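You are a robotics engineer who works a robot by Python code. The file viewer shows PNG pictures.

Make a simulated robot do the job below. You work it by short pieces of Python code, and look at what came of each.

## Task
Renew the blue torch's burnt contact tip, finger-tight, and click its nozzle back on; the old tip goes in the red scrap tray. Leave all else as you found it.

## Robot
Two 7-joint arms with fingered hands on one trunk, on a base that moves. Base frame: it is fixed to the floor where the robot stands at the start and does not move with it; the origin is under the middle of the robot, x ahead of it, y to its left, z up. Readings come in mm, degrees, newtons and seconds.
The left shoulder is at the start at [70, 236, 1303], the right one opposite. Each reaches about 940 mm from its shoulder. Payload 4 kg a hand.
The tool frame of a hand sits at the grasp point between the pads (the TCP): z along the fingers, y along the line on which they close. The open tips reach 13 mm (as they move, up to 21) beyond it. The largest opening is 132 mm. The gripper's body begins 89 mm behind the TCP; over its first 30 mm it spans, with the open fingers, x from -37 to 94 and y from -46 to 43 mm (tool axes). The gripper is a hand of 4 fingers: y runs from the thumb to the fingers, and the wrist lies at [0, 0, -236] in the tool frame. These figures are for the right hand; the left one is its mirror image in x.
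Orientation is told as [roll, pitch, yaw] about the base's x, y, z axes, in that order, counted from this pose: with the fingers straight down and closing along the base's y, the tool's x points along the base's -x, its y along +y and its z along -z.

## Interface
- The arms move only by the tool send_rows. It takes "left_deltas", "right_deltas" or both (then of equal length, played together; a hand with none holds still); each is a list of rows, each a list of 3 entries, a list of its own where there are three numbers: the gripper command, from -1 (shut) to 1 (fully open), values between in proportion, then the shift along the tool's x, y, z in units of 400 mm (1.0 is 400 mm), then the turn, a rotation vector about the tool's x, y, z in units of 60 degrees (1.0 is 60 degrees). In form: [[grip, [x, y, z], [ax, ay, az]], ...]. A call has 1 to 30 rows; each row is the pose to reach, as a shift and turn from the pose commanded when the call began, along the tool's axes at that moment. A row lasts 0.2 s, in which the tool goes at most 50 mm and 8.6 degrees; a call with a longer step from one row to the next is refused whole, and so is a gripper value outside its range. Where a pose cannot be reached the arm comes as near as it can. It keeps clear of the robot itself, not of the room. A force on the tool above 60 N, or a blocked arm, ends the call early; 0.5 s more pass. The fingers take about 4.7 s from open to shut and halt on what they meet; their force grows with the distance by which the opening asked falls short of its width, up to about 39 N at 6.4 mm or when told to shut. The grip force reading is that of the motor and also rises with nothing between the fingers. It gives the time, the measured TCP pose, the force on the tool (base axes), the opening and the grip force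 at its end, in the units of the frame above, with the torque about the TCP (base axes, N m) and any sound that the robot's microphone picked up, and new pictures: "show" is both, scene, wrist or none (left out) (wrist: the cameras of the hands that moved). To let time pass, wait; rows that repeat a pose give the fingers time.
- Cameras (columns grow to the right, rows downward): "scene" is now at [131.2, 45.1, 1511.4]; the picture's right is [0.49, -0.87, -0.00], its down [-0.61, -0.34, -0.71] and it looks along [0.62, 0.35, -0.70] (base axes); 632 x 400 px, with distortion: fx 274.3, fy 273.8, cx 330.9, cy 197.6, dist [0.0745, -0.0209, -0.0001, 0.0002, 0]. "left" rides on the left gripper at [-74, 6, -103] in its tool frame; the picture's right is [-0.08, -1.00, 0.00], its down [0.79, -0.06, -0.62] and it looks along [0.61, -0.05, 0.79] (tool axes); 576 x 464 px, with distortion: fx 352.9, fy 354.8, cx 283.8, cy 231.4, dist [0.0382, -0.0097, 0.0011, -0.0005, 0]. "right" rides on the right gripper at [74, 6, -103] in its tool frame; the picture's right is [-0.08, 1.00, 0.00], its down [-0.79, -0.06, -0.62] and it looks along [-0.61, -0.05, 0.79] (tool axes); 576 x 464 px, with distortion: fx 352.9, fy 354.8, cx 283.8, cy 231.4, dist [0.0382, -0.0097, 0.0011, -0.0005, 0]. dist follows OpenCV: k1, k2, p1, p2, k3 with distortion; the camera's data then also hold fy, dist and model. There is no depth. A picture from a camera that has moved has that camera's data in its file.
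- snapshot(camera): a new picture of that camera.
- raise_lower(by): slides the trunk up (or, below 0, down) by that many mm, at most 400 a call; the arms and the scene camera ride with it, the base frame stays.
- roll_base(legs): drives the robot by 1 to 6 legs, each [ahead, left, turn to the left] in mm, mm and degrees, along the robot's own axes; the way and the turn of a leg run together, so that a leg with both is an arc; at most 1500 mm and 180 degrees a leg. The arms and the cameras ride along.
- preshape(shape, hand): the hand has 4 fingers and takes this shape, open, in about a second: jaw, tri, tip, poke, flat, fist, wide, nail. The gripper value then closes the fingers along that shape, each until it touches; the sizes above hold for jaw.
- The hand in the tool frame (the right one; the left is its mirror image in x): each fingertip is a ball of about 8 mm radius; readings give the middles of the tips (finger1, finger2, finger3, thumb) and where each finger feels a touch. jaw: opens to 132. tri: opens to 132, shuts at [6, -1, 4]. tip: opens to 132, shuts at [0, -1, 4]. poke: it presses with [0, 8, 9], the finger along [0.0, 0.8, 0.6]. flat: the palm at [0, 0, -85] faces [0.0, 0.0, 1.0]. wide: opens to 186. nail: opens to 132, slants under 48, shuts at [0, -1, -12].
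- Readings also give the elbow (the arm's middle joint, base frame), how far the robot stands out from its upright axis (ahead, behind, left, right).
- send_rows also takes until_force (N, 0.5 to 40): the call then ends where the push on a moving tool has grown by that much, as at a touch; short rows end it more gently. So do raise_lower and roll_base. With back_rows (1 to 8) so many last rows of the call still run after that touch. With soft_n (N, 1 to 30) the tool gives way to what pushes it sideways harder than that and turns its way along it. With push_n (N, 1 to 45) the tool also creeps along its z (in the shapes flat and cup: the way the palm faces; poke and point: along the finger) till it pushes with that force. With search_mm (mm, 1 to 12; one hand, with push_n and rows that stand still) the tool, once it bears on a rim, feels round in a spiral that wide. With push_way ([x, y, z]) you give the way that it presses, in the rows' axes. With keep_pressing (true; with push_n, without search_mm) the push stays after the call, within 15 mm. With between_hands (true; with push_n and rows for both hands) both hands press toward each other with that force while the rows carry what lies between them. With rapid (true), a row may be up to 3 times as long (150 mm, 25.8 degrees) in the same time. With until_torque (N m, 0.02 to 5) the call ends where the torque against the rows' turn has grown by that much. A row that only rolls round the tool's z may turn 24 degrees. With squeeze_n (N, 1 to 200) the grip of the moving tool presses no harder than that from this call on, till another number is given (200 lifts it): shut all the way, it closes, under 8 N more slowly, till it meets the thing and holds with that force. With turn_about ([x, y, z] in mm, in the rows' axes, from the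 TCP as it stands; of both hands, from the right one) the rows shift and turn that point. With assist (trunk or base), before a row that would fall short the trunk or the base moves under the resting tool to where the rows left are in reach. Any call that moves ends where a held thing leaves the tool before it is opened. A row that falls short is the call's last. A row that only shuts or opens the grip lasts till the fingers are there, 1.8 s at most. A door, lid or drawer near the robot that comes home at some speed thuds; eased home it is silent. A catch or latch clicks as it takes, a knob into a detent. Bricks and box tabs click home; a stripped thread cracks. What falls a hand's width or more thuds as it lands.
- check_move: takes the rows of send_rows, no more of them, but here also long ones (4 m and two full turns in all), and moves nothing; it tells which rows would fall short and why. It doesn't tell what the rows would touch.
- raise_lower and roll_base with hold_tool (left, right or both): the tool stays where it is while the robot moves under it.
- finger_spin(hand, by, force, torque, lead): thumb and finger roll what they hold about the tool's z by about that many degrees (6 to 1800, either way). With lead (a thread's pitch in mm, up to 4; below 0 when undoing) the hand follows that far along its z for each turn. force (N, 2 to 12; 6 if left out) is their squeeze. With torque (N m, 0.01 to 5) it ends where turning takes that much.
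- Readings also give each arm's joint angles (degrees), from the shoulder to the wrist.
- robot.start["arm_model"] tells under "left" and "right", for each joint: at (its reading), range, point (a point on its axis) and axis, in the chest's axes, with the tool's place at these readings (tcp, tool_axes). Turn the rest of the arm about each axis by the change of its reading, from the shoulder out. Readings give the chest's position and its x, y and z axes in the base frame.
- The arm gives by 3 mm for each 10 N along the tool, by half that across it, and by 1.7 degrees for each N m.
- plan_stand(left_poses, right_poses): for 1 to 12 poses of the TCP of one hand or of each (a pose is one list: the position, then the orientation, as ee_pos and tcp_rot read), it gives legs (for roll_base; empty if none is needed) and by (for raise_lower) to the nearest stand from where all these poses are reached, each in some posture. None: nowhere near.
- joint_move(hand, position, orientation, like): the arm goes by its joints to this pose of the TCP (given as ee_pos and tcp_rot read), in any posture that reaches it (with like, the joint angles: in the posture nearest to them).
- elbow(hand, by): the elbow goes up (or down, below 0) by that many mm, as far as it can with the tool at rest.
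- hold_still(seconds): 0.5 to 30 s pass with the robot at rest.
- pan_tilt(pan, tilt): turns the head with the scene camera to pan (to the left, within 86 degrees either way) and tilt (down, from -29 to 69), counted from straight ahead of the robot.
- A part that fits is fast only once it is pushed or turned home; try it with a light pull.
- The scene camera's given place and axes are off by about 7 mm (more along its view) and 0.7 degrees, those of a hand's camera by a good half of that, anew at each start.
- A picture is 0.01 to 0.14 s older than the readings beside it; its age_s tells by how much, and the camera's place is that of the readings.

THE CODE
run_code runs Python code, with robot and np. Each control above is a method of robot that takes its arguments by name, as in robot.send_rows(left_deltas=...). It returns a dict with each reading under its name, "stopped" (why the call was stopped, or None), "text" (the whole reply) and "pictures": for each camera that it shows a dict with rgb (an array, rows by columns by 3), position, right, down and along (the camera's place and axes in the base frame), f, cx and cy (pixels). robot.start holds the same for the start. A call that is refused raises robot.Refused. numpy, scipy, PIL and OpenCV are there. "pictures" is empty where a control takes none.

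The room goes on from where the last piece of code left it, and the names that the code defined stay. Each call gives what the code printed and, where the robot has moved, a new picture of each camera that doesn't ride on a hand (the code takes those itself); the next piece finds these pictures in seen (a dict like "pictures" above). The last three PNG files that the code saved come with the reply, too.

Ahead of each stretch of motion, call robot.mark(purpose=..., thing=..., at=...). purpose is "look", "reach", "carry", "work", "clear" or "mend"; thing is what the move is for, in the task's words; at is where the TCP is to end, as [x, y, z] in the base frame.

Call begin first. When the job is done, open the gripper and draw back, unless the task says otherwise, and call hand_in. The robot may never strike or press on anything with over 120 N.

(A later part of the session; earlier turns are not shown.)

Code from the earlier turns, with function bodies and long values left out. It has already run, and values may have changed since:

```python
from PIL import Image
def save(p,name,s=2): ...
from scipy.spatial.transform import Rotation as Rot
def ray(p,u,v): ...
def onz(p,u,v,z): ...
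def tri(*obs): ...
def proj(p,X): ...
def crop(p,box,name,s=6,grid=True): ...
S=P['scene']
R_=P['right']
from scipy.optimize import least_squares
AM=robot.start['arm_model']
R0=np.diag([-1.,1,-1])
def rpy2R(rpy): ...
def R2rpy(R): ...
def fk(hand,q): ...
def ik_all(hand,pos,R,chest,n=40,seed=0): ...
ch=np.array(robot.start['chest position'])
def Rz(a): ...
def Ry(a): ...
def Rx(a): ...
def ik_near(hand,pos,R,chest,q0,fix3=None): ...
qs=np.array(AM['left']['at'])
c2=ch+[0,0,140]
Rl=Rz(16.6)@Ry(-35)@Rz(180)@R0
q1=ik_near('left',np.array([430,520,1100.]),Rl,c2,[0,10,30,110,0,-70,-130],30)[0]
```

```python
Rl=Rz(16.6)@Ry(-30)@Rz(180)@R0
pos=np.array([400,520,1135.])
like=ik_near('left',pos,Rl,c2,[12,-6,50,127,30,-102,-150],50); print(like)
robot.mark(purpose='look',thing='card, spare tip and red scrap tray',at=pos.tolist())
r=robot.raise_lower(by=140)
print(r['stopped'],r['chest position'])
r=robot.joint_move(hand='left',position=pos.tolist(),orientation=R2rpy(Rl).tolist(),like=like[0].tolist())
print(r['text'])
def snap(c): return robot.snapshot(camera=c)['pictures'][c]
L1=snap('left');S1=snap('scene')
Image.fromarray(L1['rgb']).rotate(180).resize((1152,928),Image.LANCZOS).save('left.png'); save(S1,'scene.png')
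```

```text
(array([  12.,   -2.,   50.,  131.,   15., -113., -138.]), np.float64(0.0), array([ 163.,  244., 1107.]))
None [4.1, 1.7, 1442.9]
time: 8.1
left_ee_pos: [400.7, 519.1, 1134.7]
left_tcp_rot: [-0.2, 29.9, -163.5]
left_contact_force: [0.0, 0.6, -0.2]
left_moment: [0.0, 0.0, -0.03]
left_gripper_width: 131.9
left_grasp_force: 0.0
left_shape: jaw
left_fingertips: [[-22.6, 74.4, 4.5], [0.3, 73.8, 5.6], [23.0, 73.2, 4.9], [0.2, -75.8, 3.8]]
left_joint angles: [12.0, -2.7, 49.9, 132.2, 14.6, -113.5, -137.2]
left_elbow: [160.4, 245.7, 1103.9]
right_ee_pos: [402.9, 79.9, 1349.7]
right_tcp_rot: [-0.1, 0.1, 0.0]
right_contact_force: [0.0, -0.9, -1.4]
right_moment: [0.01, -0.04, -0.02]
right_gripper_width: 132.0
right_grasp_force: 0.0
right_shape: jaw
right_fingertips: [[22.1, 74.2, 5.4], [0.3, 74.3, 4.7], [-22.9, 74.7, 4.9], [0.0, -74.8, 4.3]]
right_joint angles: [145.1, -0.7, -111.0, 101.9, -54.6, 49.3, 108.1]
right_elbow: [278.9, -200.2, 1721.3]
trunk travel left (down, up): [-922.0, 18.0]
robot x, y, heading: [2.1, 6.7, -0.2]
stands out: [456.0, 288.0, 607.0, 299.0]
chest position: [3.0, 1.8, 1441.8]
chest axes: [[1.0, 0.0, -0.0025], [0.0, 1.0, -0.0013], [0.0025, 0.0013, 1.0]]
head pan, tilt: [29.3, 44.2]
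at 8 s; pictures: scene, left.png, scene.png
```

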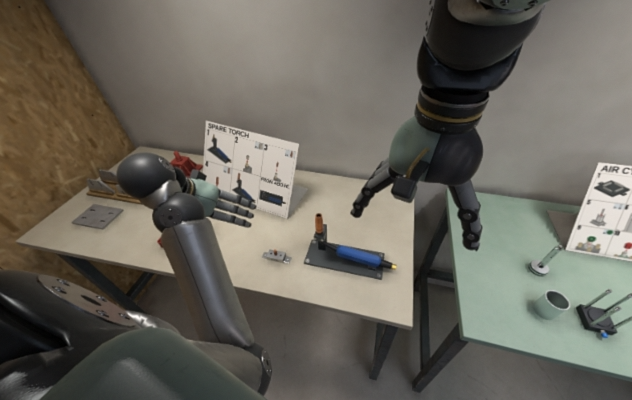

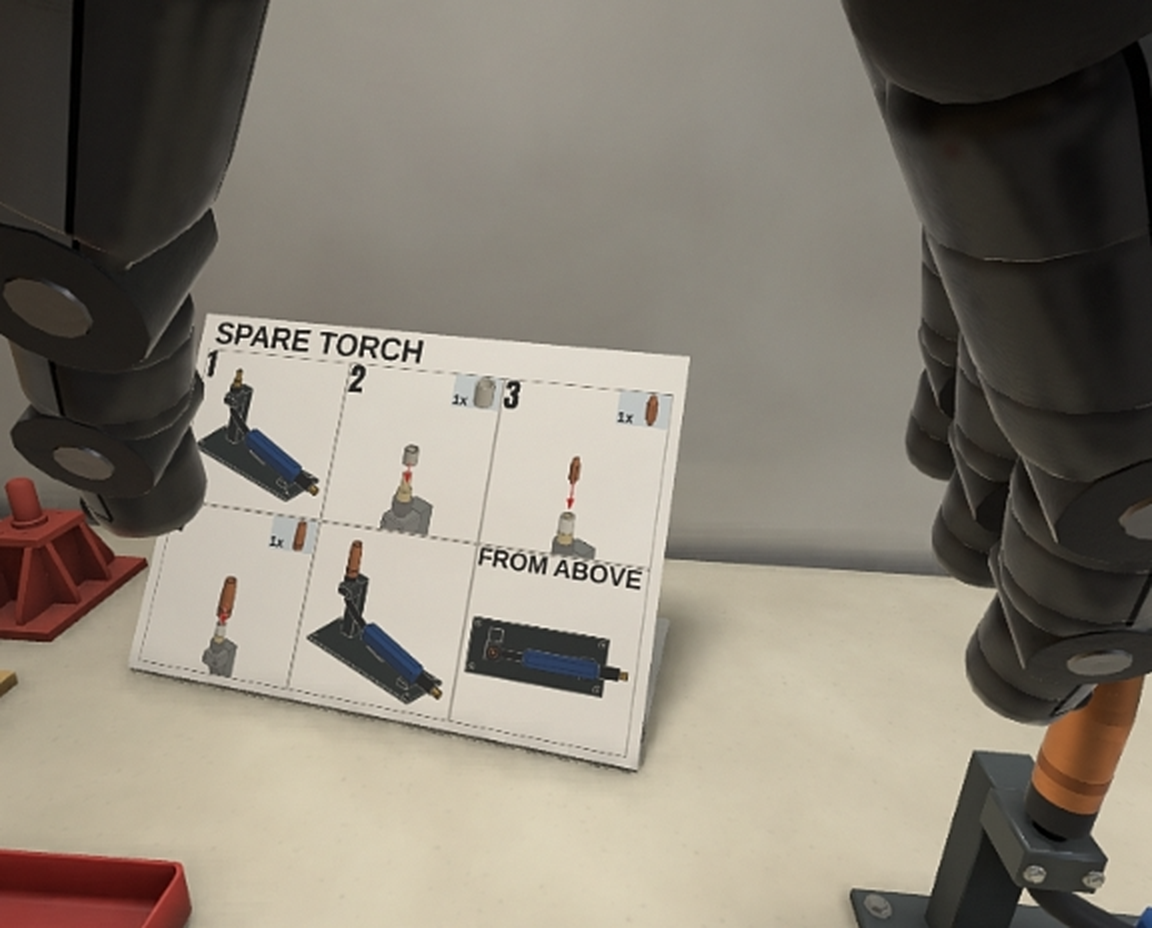

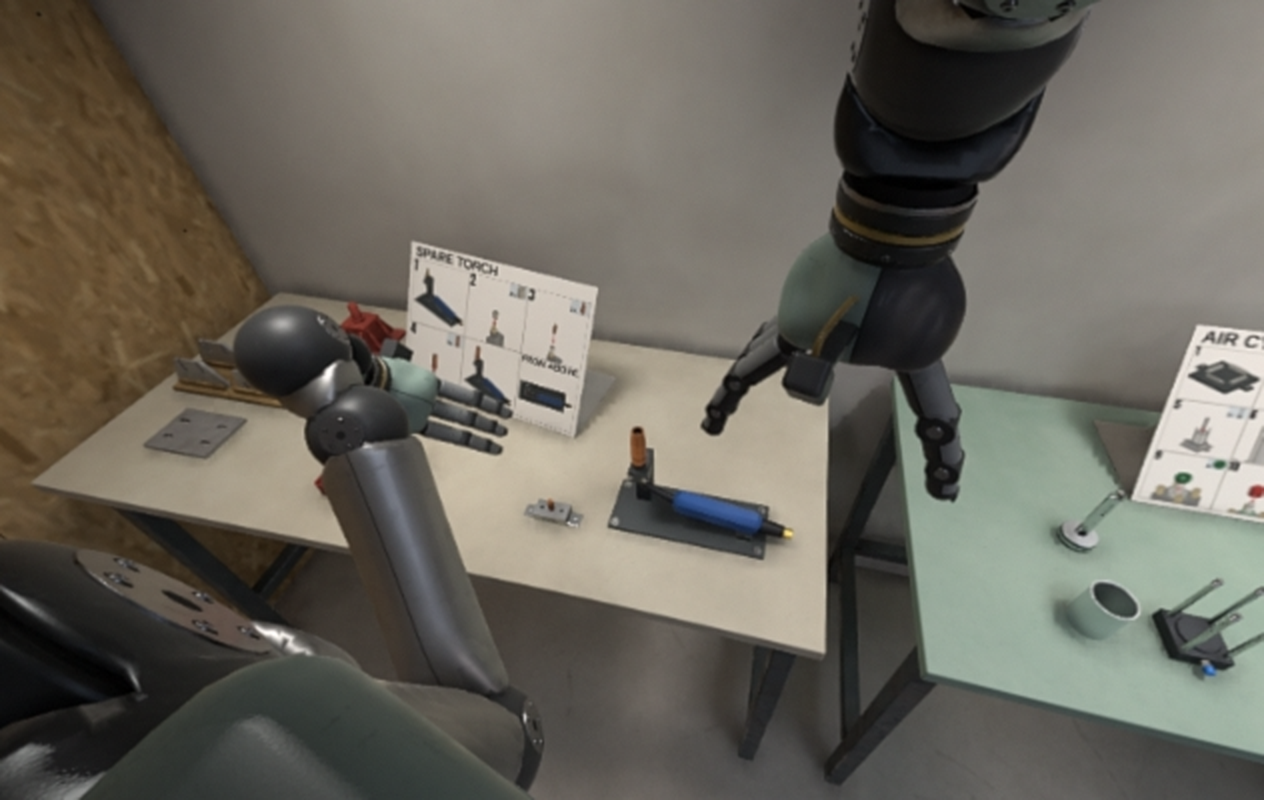

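```python
def flip(p):
    q=dict(p); q['rgb']=p['rgb'][::-1,::-1].copy(); h,w=p['rgb'].shape[:2]
    q['cx']=w-1-p['cx'];q['cy']=h-1-p['cy'];q['right']=-p['right'];q['down']=-p['down']
    d=np.array(p['dist']).copy();d[2:4]*=-1;q['dist']=d; return q
def avg(c,n=6):
    ps=[snap(c) for _ in range(n)]; p=dict(ps[-1]); p['rgb']=np.mean([x['rgb'] for x in ps],0).round().astype(np.uint8)
    return p if c=='scene' else flip(p)
L1=avg('left');S1=avg('scene')
crop(L1,(60,150,350,390),'a.png',4)
crop(L1,(416,320,576,464),'b.png',7)
crop(S1,(250,200,420,335),'c.png',7)
```

```text
at 8 s; pictures: a.png, b.png, c.png
```

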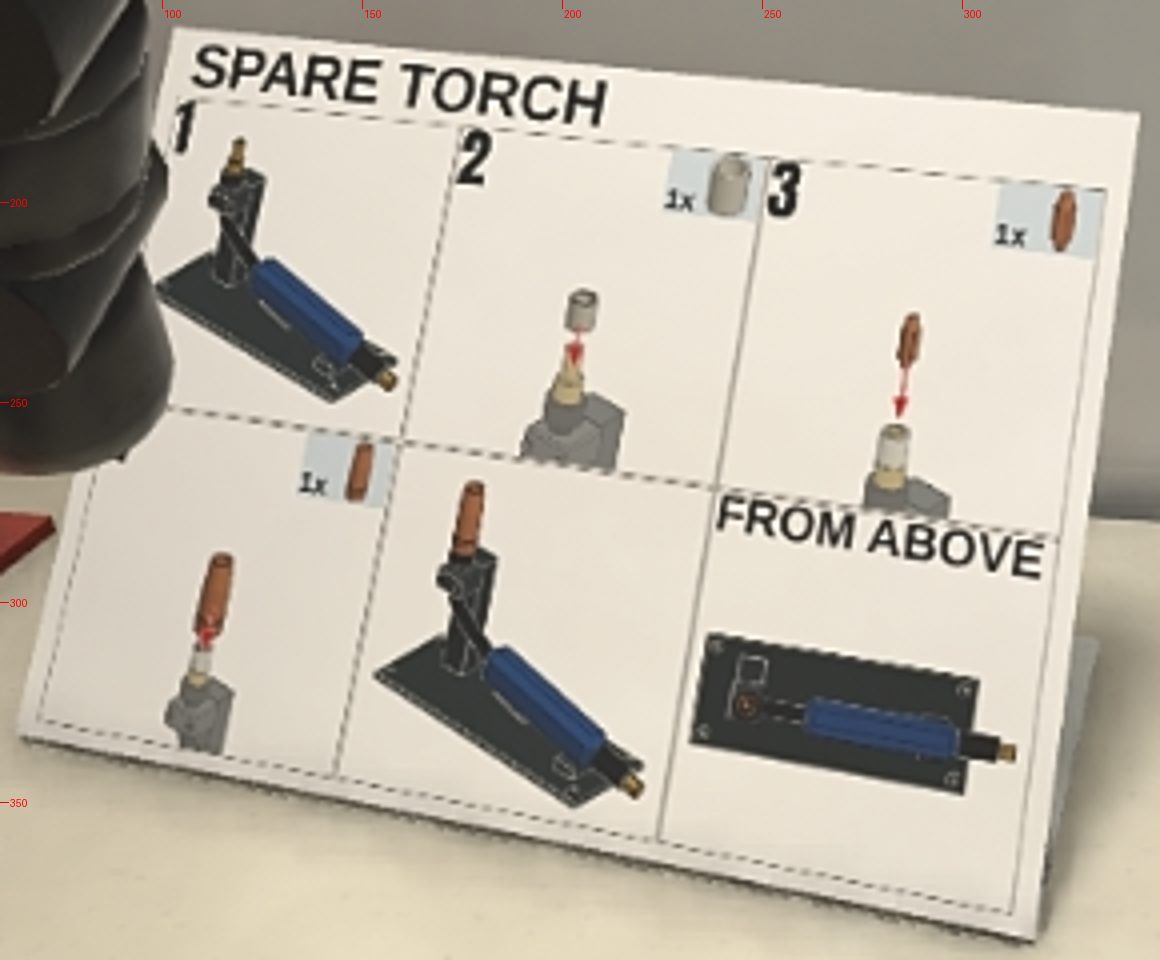

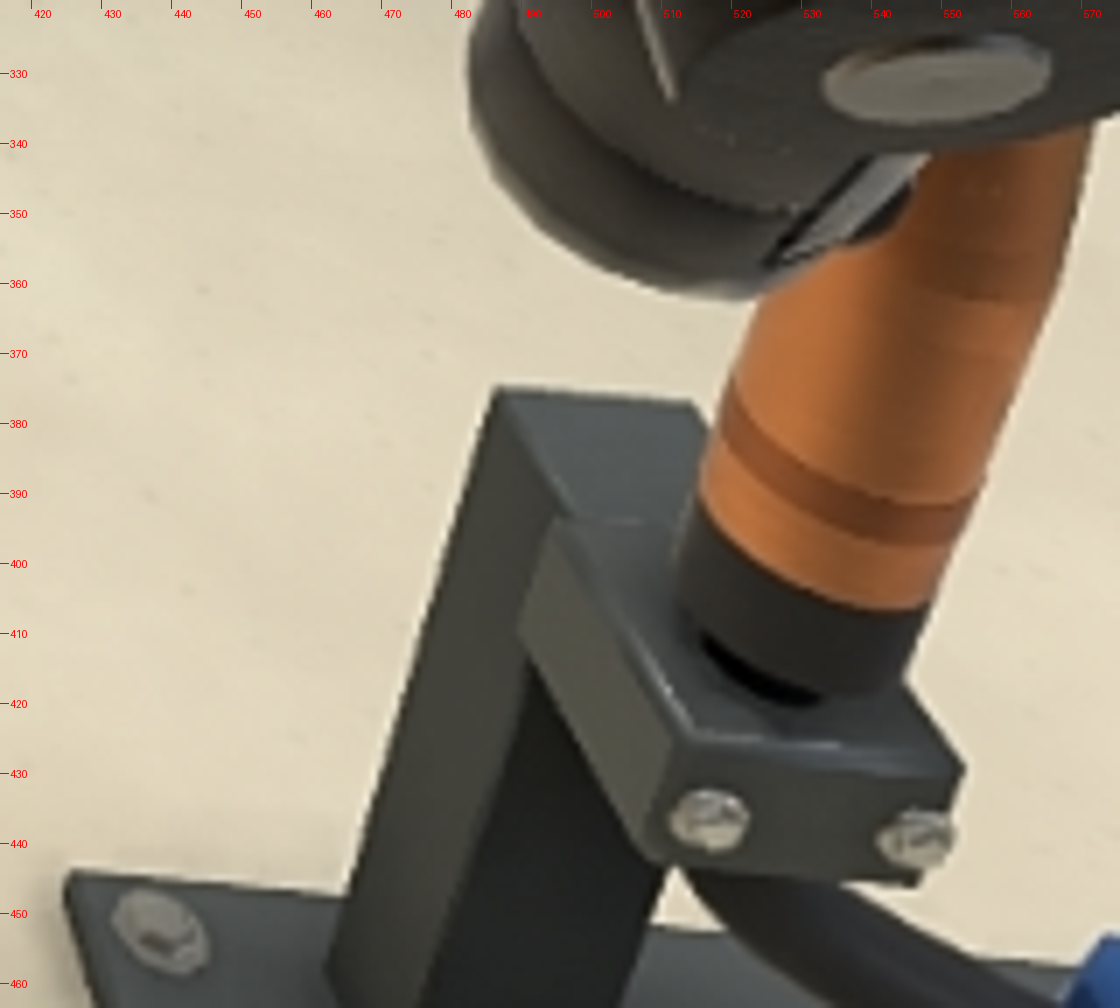

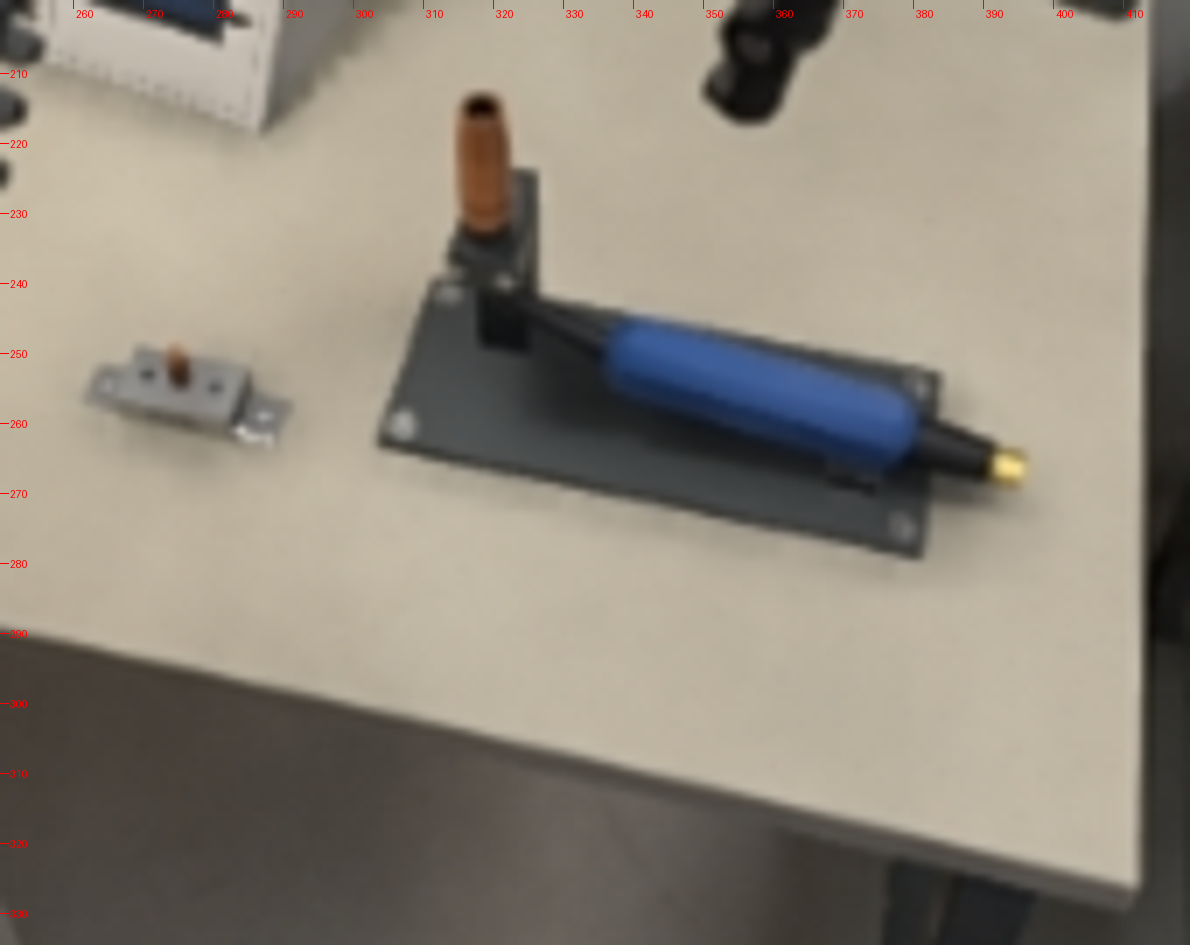

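```python
print('plate screw',tri((S1,313.5,241.3),(L1,438.3,452.5),(S,311.3,215.7)))
print('clamp screw R',tri((S1,321.6,239.8),(L1,546.5,439.3)))
print('card corner',tri((S1,286.7,218.3),(L1,318,384.5),(S,282.5,192.3)))
print('card top r',tri((S1,298.5,143.5),(L1,344,177.5),(S,294.5,107.5)))
print('card top l',tri((S1,205.5,120.5),(L1,102.8,156.3)))
print('nozzle bottom',tri((S1,319,230.5),(L1,531.5,396),(S,317,198.5)))
print('nozzle top',tri((S1,318.2,214.7),(S,316.4,179.7)))
print('tip top',tri((S1,274.6,250.2),(S,268,223.8)))
print('corner',tri((S1,412,326.5),(S,423,305)))
```

```text
plate screw (array([642.1, 410.1, 801.8]), [4.4, 11.6, 7.4])
clamp screw R (array([592.8, 340.6, 909.4]), [6.7, 6.7])
card corner (array([697.4, 574.5, 789.2]), [2.7, 11.5, 8.8])
card top r (array([ 857.3,  596.2, 1059.3]), [0.6, 3.9, 4.4])
card top l (array([ 814.7, 1052.4, 1049.5]), [4.5, 4.5])
nozzle bottom (array([604.6, 357.4, 943.6]), [1.8, 8.3, 6.8])
nozzle top (array([ 598.8,  352.4, 1031.4]), [0.0, 0.0])
tip top (array([515. , 482.7, 860.2]), [0.2, 0.2])
corner (array([524.4,  -4.6, 812.6]), [0.3, 0.3])
at 8 s; pictures: none, as the robot has not moved
```

```python
print([onz(S1,*uv,805).round() for uv in [(412,326.5),(17,242),(460,337),(158,241)]])
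print('tray far right',onz(L1,91,431,825).round(),onz(L1,0,425,825).round())
H=16.6
U=Rz(H)[:,0];V=Rz(H)[:,1]
B=170*U+190*V; print(B)
for nm,p in (('T',[600,355,990]),('N',[517,483,850]),('tray',[450,750,870])):
    pr=Rz(-H)@(np.array(p)-B); print(nm,pr.round())
    c=np.array([0,0,1442.])
    for q3 in (-80,-100,-120):
        print('  L',ik_near('left',pr,rpy2R([0,0,170]),c,[87,25,q3,105,-70,-5,60],q3))
    for q3 in (20,0,-20):
        print('  Ld',ik_near('left',pr,rpy2R([0,0,170]),c,[10,0,q3,105,0,-105,-90],q3))
    if nm=='T':
        for q3 in (-100,-120): print('  R',ik_near('right',pr,rpy2R([0,0,10]),c,[87,25,q3,105,-70,-5,100],q3))
```

```text
[array([528.,  -5., 805.]), array([ 131., 1342.,  805.]), array([ 569., -130.,  805.]), array([369., 915., 805.])]
tray far right [488. 779. 825.] [458. 877. 825.]
[108.63404785 230.64831161   0.        ]
T [506. -21. 990.]
  L (array([ 69.,   7., -85.,  74., -84., -20.,  54.]), np.float64(195.1), array([ 393.,  247., 1321.]))
  L (array([  79.,    5., -100.,   76.,  -77.,   -8.,   61.]), np.float64(0.0), array([ 408.,  233., 1372.]))
  L (array([  92.,    1., -120.,   81.,  -61.,    6.,   71.]), np.float64(0.0), array([ 414.,  211., 1438.]))
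  Ld (array([  33.,  -23.,    9.,   58.,  -84., -112.,  -11.]), np.float64(1704.8), array([ 268.,  103., 1190.]))
  Ld (array([  20.,  -23.,   -4.,   81.,  -56., -114.,  -35.]), np.float64(102.5), array([ 205.,   96., 1154.]))
  Ld (array([  18.,  -15.,  -20.,   87.,  -21., -111.,  -57.]), np.float64(0.0), array([ 199.,  133., 1136.]))
  R (array([  79.,   11., -100.,   82.,  -77.,   -9.,   60.]), np.float64(0.0), array([ 406., -275., 1373.]))
  R (array([  92.,    7., -120.,   86.,  -61.,    4.,   69.]), np.float64(0.0), array([ 414., -252., 1440.]))
N [463. 125. 850.]
  L (array([ 50.,  26., -80.,  80., -73., -33.,  36.]), np.float64(0.0), array([ 319.,  359., 1238.]))
  L (array([  62.,   25., -100.,   82.,  -64.,  -22.,   44.]), np.float64(0.0), array([ 352.,  356., 1285.]))
  L (array([  74.,   21., -120.,   85.,  -53.,  -12.,   54.]), np.float64(0.0), array([ 382.,  334., 1335.]))
  Ld (array([  12.,  -13.,   15.,   80.,  -84., -104.,  -28.]), np.float64(405.2), array([ 169.,  162., 1117.]))
  Ld (array([ 12.,  -4.,  -0.,  78., -80., -94., -19.]), np.float64(1.1), array([ 172.,  210., 1111.]))
  Ld (array([   4.,   -0.,  -20.,   89.,   20.,  -93., -100.]), np.float64(0.0), array([ 121.,  221., 1098.]))
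tray [476. 400. 870.]
  L (array([ 52.,  55., -80.,  79., -64., -16.,   8.]), np.float64(0.0), array([ 245.,  502., 1310.]))
  L (array([  64.,   55., -100.,   81.,  -57.,   -9.,   14.]), np.float64(0.0), array([ 265.,  502., 1341.]))
  L (array([  76.,   53., -120.,   83.,  -48.,   -3.,   21.]), np.float64(0.0), array([ 288.,  494., 1373.]))
  Ld (array([   8.,    4.,   20.,   87.,    7.,  -95., -128.]), np.float64(0.0), array([ 142.,  266., 1104.]))
  Ld (array([  13.,   10.,    2.,   79.,   68.,  -99., -172.]), np.float64(60.7), array([ 174.,  296., 1117.]))
  Ld (array([  15.,   20.,  -16.,   79.,   83., -110., -172.]), np.float64(719.5), array([ 180.,  343., 1132.]))
at 8 s; pictures: none, as the robot has not moved
```

```python
st=robot.snapshot(camera='scene'); print(st.keys())
x0,y0,h0=r['robot x, y, heading']
th=np.radians(H-h0); d=(Rz(-h0)@(B-np.array([x0,y0,0])))[:2]
Vm=np.array([[np.sin(th),-(1-np.cos(th))],[1-np.cos(th),np.sin(th)]])/th
al=np.linalg.solve(Vm,d); print(al)
robot.mark(purpose='reach',thing='nozzle of the blue torch',at=[600,355,1100])
r=robot.roll_base(legs=[[float(al[0]),float(al[1]),float(H-h0)]])
print(r['text'])
L2=avg('left');S2=avg('scene');R2=avg('right')
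save(L2,'left.png');save(R2,'right.png')
```

```text
dict_keys(['stopped', 'text', 'taken', 'pictures'])
[137.87977352 207.20535274]
time: 9.8
left_ee_pos: [343.1, 838.9, 1132.8]
left_tcp_rot: [0.1, 29.8, -147.2]
left_contact_force: [-0.2, 0.2, -0.4]
left_moment: [-0.03, -0.05, 0.0]
left_gripper_width: 131.9
left_grasp_force: 0.0
left_shape: jaw
left_fingertips: [[-22.6, 74.4, 4.5], [0.3, 73.8, 5.6], [23.0, 73.2, 4.9], [0.2, -75.8, 3.8]]
left_joint angles: [11.7, -2.8, 49.7, 133.0, 14.6, -113.8, -137.0]
left_elbow: [193.9, 503.8, 1105.3]
right_ee_pos: [471.8, 418.4, 1349.1]
right_tcp_rot: [-0.4, 0.2, 16.5]
right_contact_force: [0.8, 0.7, -0.8]
right_moment: [-0.03, 0.06, 0.0]
right_gripper_width: 132.0
right_grasp_force: 0.0
right_shape: jaw
right_fingertips: [[22.1, 74.2, 5.4], [0.3, 74.3, 4.7], [-22.9, 74.7, 4.9], [0.0, -74.8, 4.3]]
right_joint angles: [145.2, 0.0, -110.8, 102.8, -54.7, 49.1, 108.3]
right_elbow: [430.7, 103.0, 1721.4]
trunk travel left (down, up): [-922.0, 18.0]
robot x, y, heading: [104.2, 224.0, 16.4]
stands out: [458.0, 288.0, 610.0, 292.0]
chest position: [109.2, 235.8, 1442.1]
chest axes: [[0.9594, 0.2821, -0.0055], [-0.2821, 0.9594, -0.0064], [0.0035, 0.0077, 1.0]]
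head pan, tilt: [29.3, 44.2]
at 10 s; pictures: scene, left.png, right.png
```

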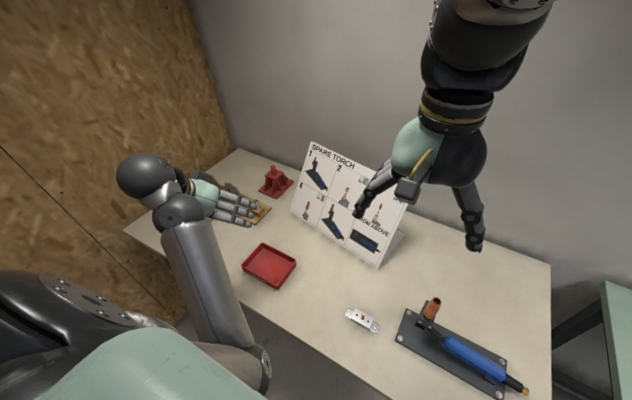

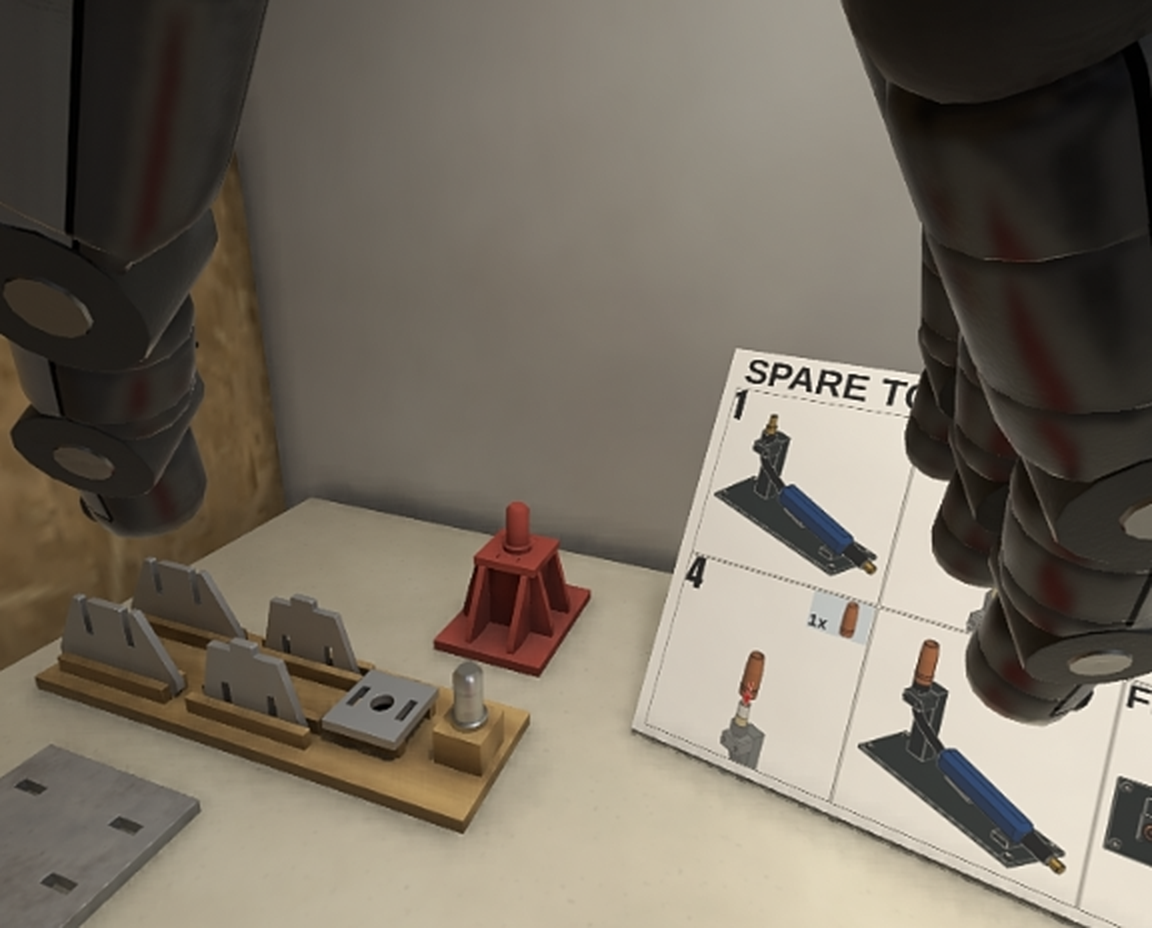

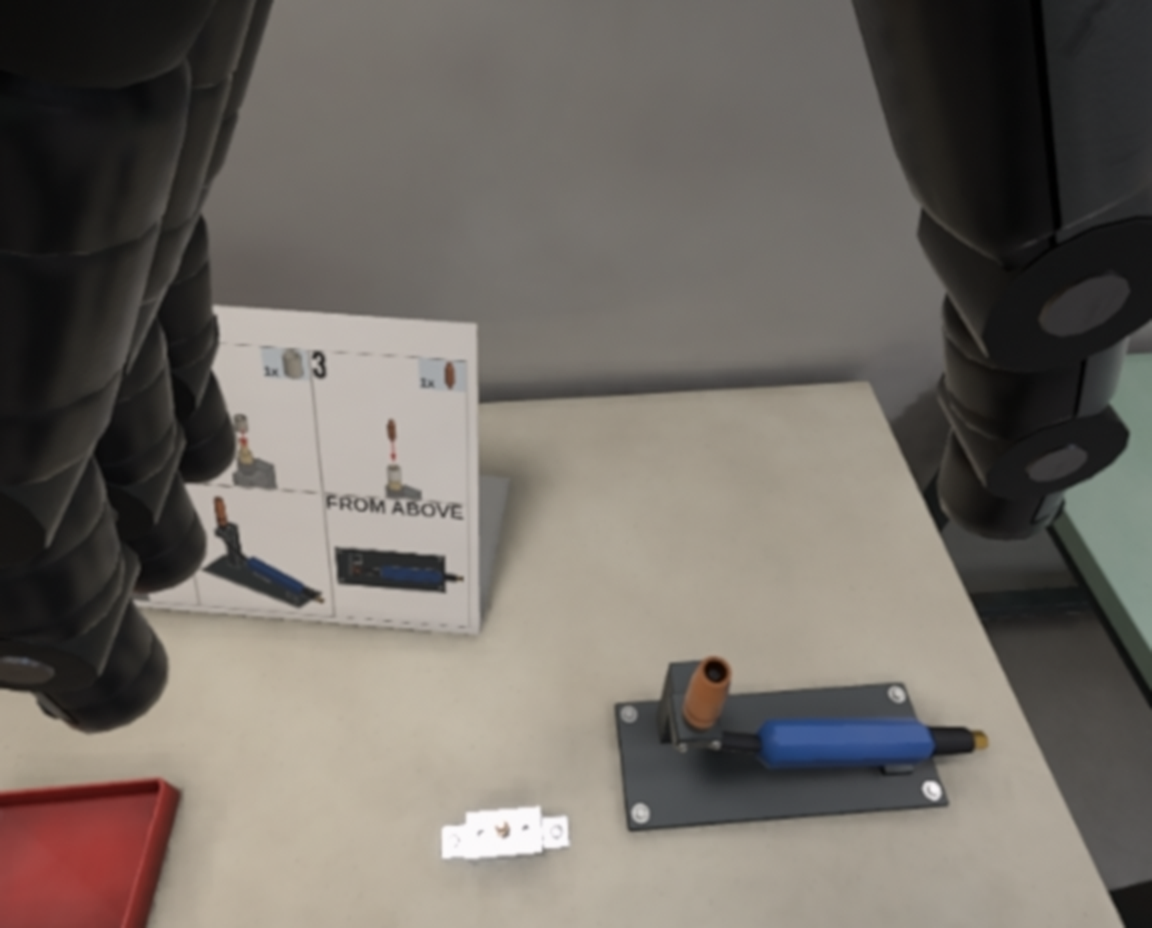

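```python
crop(R2,(200,310,400,440),'a.png',6)
crop(S2,(330,280,490,385),'b.png',7)
crop(S2,(230,230,310,300),'c.png',8)
for p in (R2,S2): print({k:v for k,v in p.items() if k!='rgb'})
```

```text
{'position': array([ 397.6,  403.6, 1451.6]), 'right': array([ 0.2084, -0.9781,  0.0066]), 'down': array([-0.7707, -0.1683, -0.6147]), 'along': array([ 0.6022,  0.123 , -0.7888]), 'f': 352.9, 'cx': 291.2, 'cy': 231.6, 'fy': 354.8, 'dist': array([ 0.0382, -0.0097, -0.0011,  0.0005,  0.    ]), 'model': 'radial', 'age_s': 0.024}
{'position': array([ 220.5,  314.3, 1650.5]), 'right': array([ 0.716 , -0.6981,  0.0029]), 'down': array([-0.4895, -0.505 , -0.7109]), 'along': array([ 0.4977,  0.5077, -0.7032]), 'f': 274.3, 'cx': 330.9, 'cy': 197.6, 'fy': 273.8, 'dist': array([ 0.0745, -0.0209, -0.0001,  0.0002,  0.    ]), 'model': 'radial', 'age_s': 0.03}
at 10 s; pictures: a.png, b.png, c.png
```

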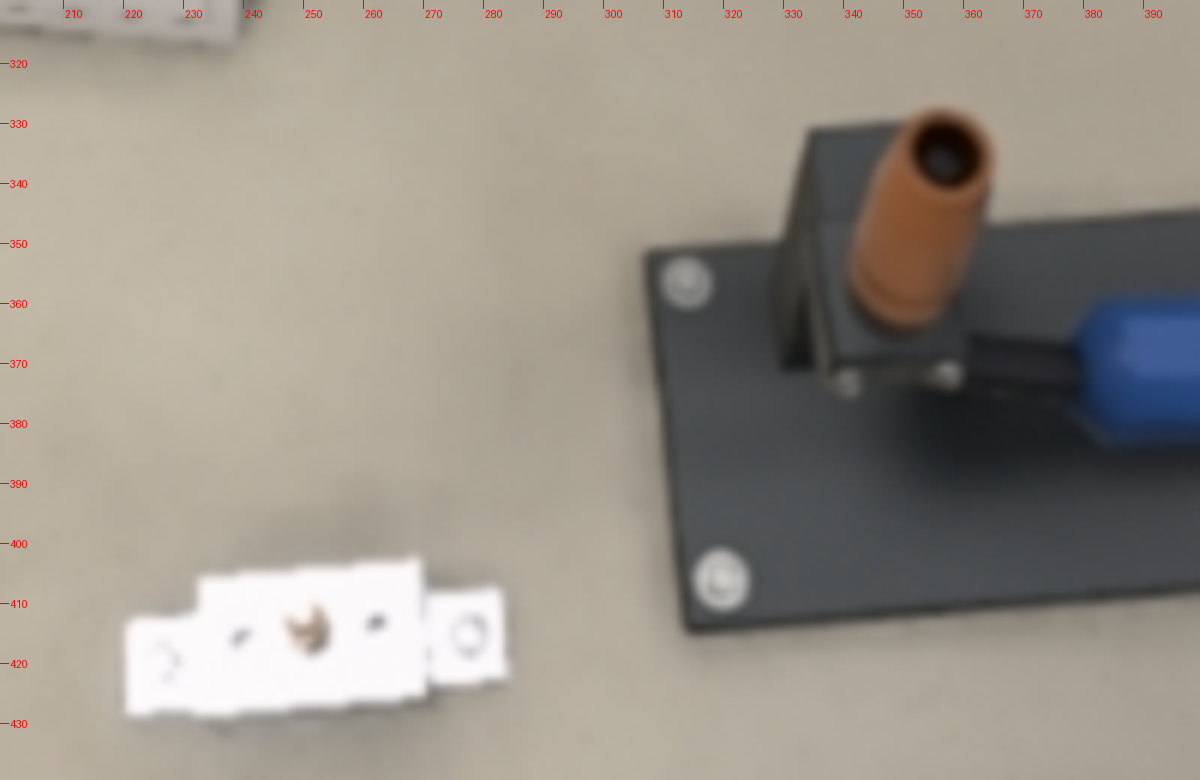

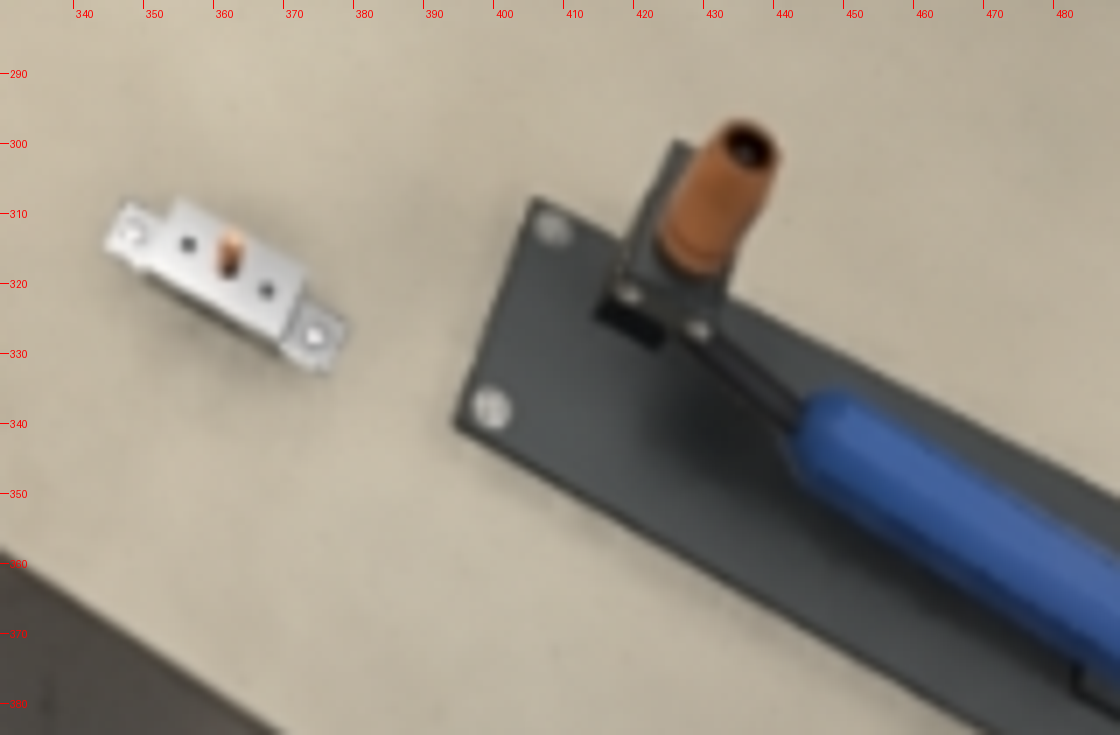

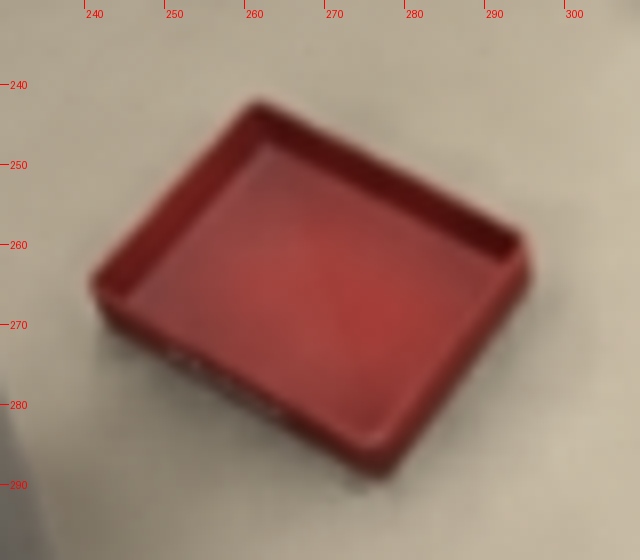

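```python
R0p=flip(R_)
PICS={'S':(S,'scene'),'S1':(S1,'scene'),'S2':(S2,'scene'),'L1':(L1,'left'),'L2':(L2,'left'),'R0':(R0p,'right'),'R2':(R2,'right')}
OBS=[]
def add(pt,**kw):
    for k,v in kw.items(): OBS.append((pt,k,v[0],v[1],v[2] if len(v)>2 else 0.5))
add('scrFL',S1=(313.5,241.3),L1=(438.3,452.5),S=(311.3,215.7),R2=(314,356.5),S2=(408.3,312))
add('scrNL',S1=(307,260),S=(304.5,235.3),R2=(319.7,406),S2=(399.6,337.8))
add('scrNR',S1=(378.3,274.5),S=(384,250.5),R2=(465.5,394.7),R0=(575-336.5,463-174.3))
add('clR',S1=(321.6,239.8),L1=(546.5,439.3),R2=(357.5,371.7),S2=(429.4,326.6))
add('clL',L1=(516.8,436.5),R2=(340.7,373),S2=(419.6,321.3))
add('cardBR',S1=(286.7,218.3,1),L1=(318,384.5,1),S=(282.5,192.3,1),R2=(239,316,1))
add('cardTR',S1=(298.5,143.5,1),L1=(344,177.5),S=(294.5,107.5,1),R2=(237.8,161.3,1))
add('cardTL',S1=(205.5,120.5,1),L1=(102.8,156.3),L2=(368,174,1))
add('cardBL',L1=(64.5,334,1),L2=(315.7,365,1))
add('noztop',S1=(318.2,214.7),S=(316.4,179.7),R2=(357,334.8),S2=(436.3,300.7))
add('post',L1=(486.5,374.8),R2=(334.3,331),S2=(426,299.5))
add('newtop',S1=(274.6,250.2),S=(268,223.8),S2=(362.8,314.2),R2=(250.3,413,1))
add('holeL',S1=(270.6,252.9),S=(263.8,227.7),S2=(356.4,314.4),R2=(239.5,415.6))
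add('holeR',S1=(280.1,254.7),S=(274.5,229.5),S2=(367.6,321),R2=(262.1,413.2))
add('trayFR',L1=(90,430.5,1.5),R2=(81,390.5,1.5),S2=(295,258.7,1.5))
CAL={c:np.zeros(6) for c in ('scene','left','right')}
def corr(p,cam,cal=None):
    e=(CAL[cam] if cal is None else cal); A=np.array([p['right'],p['down'],p['along']]).T
    q=dict(p); q['position']=p['position']+A@e[:3]; A2=A@Rot.from_rotvec(np.radians(e[3:])).as_matrix()
    q['right'],q['down'],q['along']=A2.T; return q
def fproj(p,X):
    X=np.atleast_2d(X)-p['position']; z=X@p['along']; x=X@p['right']/z; y=X@p['down']/z
    k1,k2,p1,p2,k3=p['dist']; r2=x*x+y*y; f=1+k1*r2+k2*r2*r2
    return np.c_[p['f']*(x*f+2*p1*x*y+p2*(r2+2*x*x))+p['cx'],p['fy']*(y*f+p1*(r2+2*y*y)+2*p2*x*y)+p['cy']]
def BA(verbose=True):
    names=sorted({o[0] for o in OBS}); cams=list(CAL); pk=list(PICS)
    X0=[tri(*[(PICS[o[1]][0],o[2],o[3]) for o in OBS if o[0]==n])[0] for n in names]
    def f(x,rep=False):
        cal={c:x[6*i:6*i+6] for i,c in enumerate(cams)}; X=x[18:18+3*len(names)].reshape(-1,3); pe=x[18+3*len(names):].reshape(-1,6)
        pc={k:corr(PICS[k][0],None,cal[PICS[k][1]]+pe[i]) for i,k in enumerate(pk)}
        e=[]
        for n,k,u,v,s in OBS:
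            d=fproj(pc[k],X[names.index(n)])[0]-[u,v]; e+=list(d/s)
            if rep and np.abs(d/s).max()>2: print('  res',n,k,d.round(1))
        for c in cams: e+=list(cal[c]/(np.array([5,5,7,.5,.5,.5])*(1 if c=='scene' else .55)))
        e+=list((pe/np.array([.4,.4,.4,.1,.1,.1])).ravel())
        return np.array(e)
    s=least_squares(f,np.r_[np.zeros(18),np.ravel(X0),np.zeros(6*len(pk))])
    f(s.x,True); sd=np.sqrt(np.diag(np.linalg.inv(s.jac.T@s.jac)))
    for i,c in enumerate(cams): CAL[c]=s.x[6*i:6*i+6]; print(c,CAL[c].round(2),sd[6*i:6*i+6].round(2))
    PT={n:s.x[18+3*i:21+3*i] for i,n in enumerate(names)}
    if verbose:
        for i,n in enumerate(names): print(n,PT[n].round(1),sd[18+3*i:21+3*i].round(1))
    print('cost',s.cost); return PT
np.set_printoptions(suppress=True)
PT=BA()
S2c=corr(S2,'scene')
print([onz(S2c,*uv,PT['trayFR'][2]).round() for uv in [(261.5,242),(295,258.7),(276,285.5),(240.7,265)]])
```

```text
scene [-6.44  5.14  8.78 -0.55 -0.36 -0.06] [3.65 3.38 3.01 0.23 0.25 0.2 ]
left [ 2.41 -1.11 -1.16  0.09  0.17  0.  ] [2.26 2.27 2.74 0.23 0.23 0.18]
right [-0.5  -1.66  0.69  0.06 -0.16 -0.02] [2.25 2.27 2.7  0.23 0.22 0.17]
cardBL [618.  977.8 803.7] [5.5 4.8 5.3]
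cardBR [666.1 562.1 809.1] [5.3 3.2 6. ]
cardTL [ 762.5  994.8 1067.2] [5.7 4.7 3.5]
cardTR [ 814.5  581.3 1068.5] [5.4 3.1 3.4]
clL [567.5 364.7 920.8] [3.5 2.4 3.6]
clR [574.7 341.4 920.6] [3.5 2.4 3.5]
holeL [499.4 507.8 821.8] [3.5 2.6 5. ]
holeR [509.9 473.5 822.1] [3.6 2.6 4.8]
newtop [502.7 488.5 849. ] [3.6 2.7 5. ]
noztop [ 586.   357.8 1021.1] [3.4 2.3 3.5]
post [623.  382.8 931.6] [3.8 2.4 3.5]
scrFL [618.8 407.4 814.7] [4.  2.5 4.3]
scrNL [542.2 384.4 813. ] [3.7 2.5 4.6]
scrNR [612.9 148.5 812. ] [4.  2.7 4. ]
trayFR [478.8 761.4 846.2] [4.5 6.  7.8]
cost 8.054368435600564
[array([438., 899., 846.]), array([479., 765., 846.]), array([379., 731., 846.]), array([339., 869., 846.])]
at 10 s; pictures: none, as the robot has not moved
```

```python
LAST={'r':r}
CMD={}
def meas(hand,r=None):
    r=r or LAST['r']; return np.array(r[hand+'_ee_pos'],float),rpy2R(r[hand+'_tcp_rot'])
GR={'left':1.0,'right':1.0}
def g_of(w): return float(np.clip(w/132*2-1,-1,1))
def mkrows(hand,wps,step=40,astep=7.5,start=None,ease=True):
    p0,Ra=start or CMD.get(hand) or meas(hand); rows=[]; p,Rp=p0,Ra; g=GR[hand]
    for wp in wps:
        q,Rq,gq=wp[:3]; st=wp[3] if len(wp)>3 else step
        q=np.array(q,float); Rq=Rp if Rq is None else Rq; gq=g if gq is None else gq
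        rv=Rot.from_matrix(Rp.T@Rq).as_rotvec()
        n=max(1,int(np.ceil(max(np.linalg.norm(q-p)/st,np.degrees(np.linalg.norm(rv))/astep)-1e-6)))
        for i in range(1,n+1):
            t=i/n; pp=p+(q-p)*t; RR=Rp@Rot.from_rotvec(rv*t).as_matrix()
            rows.append([float(gq),(Ra.T@(pp-p0)/400).tolist(),(np.degrees(Rot.from_matrix(Ra.T@RR).as_rotvec())/60).tolist()])
        p,Rp,g=q,Rq,gq
    return rows,(p,Rp),g
def brief(r,hands=('left','right')):
    print('t',r['time'],'stopped:',r['stopped'])
    skip=('trunk','robot x','stands','chest axes','head','time')
    for ln in r['text'].split('\n'):
        if ln.startswith(skip): continue
        if any(ln.startswith(h+'_') for h in ('left','right') if h not in hands): continue
        print('  ',ln)
def go(left=None,right=None,step=40,astep=7.5,check=False,**kw):
    a={};e={}
    for h,w in (('left',left),('right',right)):
        if w: rows,end,g=mkrows(h,w,step,astep); a[h+'_deltas']=rows; e[h]=(end,g)
    n=max(len(v) for v in a.values())
    for v in a.values(): v+= [v[-1]]*(n-len(v))
    if check: print(n,robot.check_move(**a)['text']); return
    r=robot.send_rows(**a,**kw); LAST['r']=r
    for h,(end,g) in e.items():
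        GR[h]=g; CMD[h]=end
        if r['stopped'] or 'push_n' in kw or 'soft_n' in kw: CMD.pop(h)
    brief(r,tuple(e)); return r
RR=rpy2R([0,0,20])
T=PT['noztop'].copy()
robot.mark(purpose='reach',thing='nozzle of the blue torch',at=[T[0],T[1],985])
LAST['r']=robot.preshape(shape='tip',hand='right')
brief(LAST['r'],('right',))
go(right=[([T[0],T[1],1075],RR,g_of(56))],check=True)
r=go(right=[([T[0]-10,T[1]+5,1130],RR,g_of(56)),([T[0],T[1],1075],RR,g_of(56),20)])
R3=avg('right');save(R3,'right.png')
```

```text
t 10.7 stopped: None
   right_ee_pos: [470.0, 413.7, 1349.4]
   right_tcp_rot: [-0.1, 0.1, 16.3]
   right_contact_force: [-0.4, 0.6, 0.9]
   right_moment: [0.02, 0.02, -0.03]
   right_gripper_width: 132.1
   right_grasp_force: 0.1
   right_shape: tip
   right_fingertips: [[23.0, 98.4, -9.1], [0.3, 74.3, 4.7], [-23.5, 98.7, -8.9], [-0.2, -76.3, 3.7]]
   right_joint angles: [145.1, -0.5, -111.0, 102.1, -54.6, 49.2, 108.2]
   right_elbow: [429.0, 108.8, 1719.4]
   chest position: [108.9, 226.3, 1443.2]
8 every row is in reach
right fingertips at the last pose, as now bent (base frame): [[530.0, 442.0, 1085.0], [560.0, 427.0, 1071.0], [573.0, 458.0, 1085.0], [612.0, 286.0, 1072.0]]
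t 13.9 stopped: None
   right_ee_pos: [587.3, 357.0, 1075.5]
   right_tcp_rot: [0.0, 0.0, 19.9]
   right_contact_force: [-1.1, -0.1, 0.4]
   right_moment: [-0.01, 0.0, 0.0]
   right_gripper_width: 55.9
   right_grasp_force: 0.1
   right_shape: tip
   right_fingertips: [[23.0, 103.6, -12.1], [-0.1, 35.8, 5.3], [-23.1, 103.3, -11.9], [0.2, -38.8, 3.7]]
   right_joint angles: [110.5, 4.0, -127.4, 97.3, -52.1, 15.7, 88.4]
   right_elbow: [557.1, 112.6, 1546.0]
   right joints allow a turn about the tool's z of: [90.0, -270.0]
   chest position: [110.9, 227.6, 1441.9]
at 14 s; pictures: scene, right.png
```

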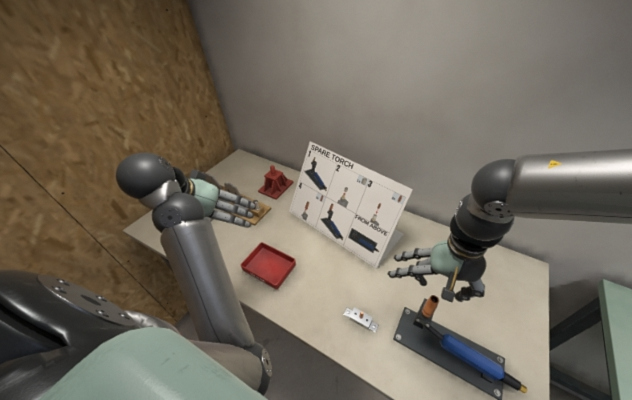

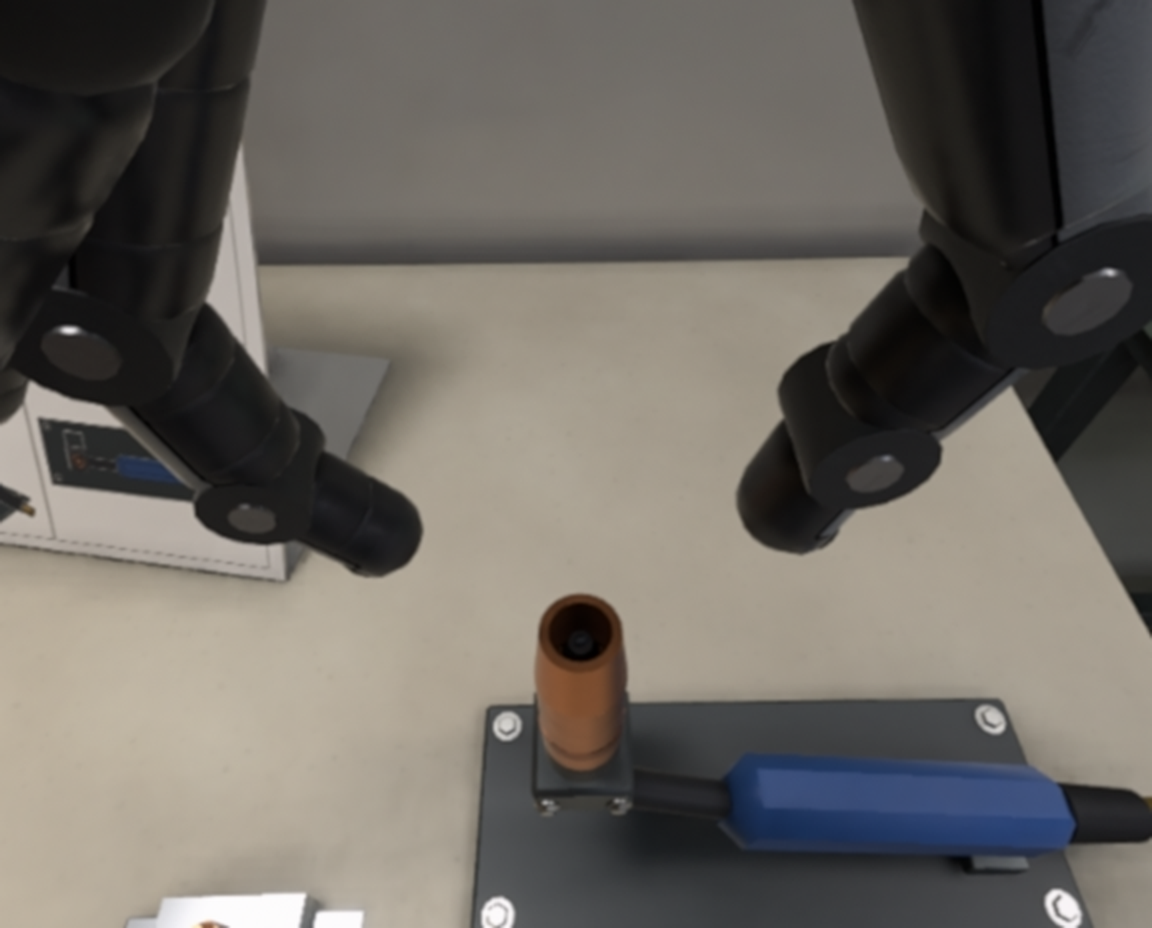

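```python
S3=avg('scene')
crop(R3,(230,285,350,464),'a.png',7)
crop(S3,(330,230,510,385),'b.png',7)
crop(R3,(130,200,450,310),'c.png',4)
def tipsW(hand,r=None):
    r=r or LAST['r']; p,R=meas(hand,r); return np.array(r[hand+'_fingertips'])@R.T+p
print(fproj(R3,tipsW('right')),fproj(corr(R3,'right'),tipsW('right')))
rR3=LAST['r']
```

```text
[[-84.75837323 310.80411418]
 [191.32448665 259.16147887]
 [ -7.78332655 190.24648469]
 [391.85262776 244.50728181]] [[-83.57640641 317.51009731]
 [193.20479097 264.15425769]
 [ -6.17832102 195.10547773]
 [394.81653516 249.46353718]]
at 14 s; pictures: a.png, b.png, c.png
```

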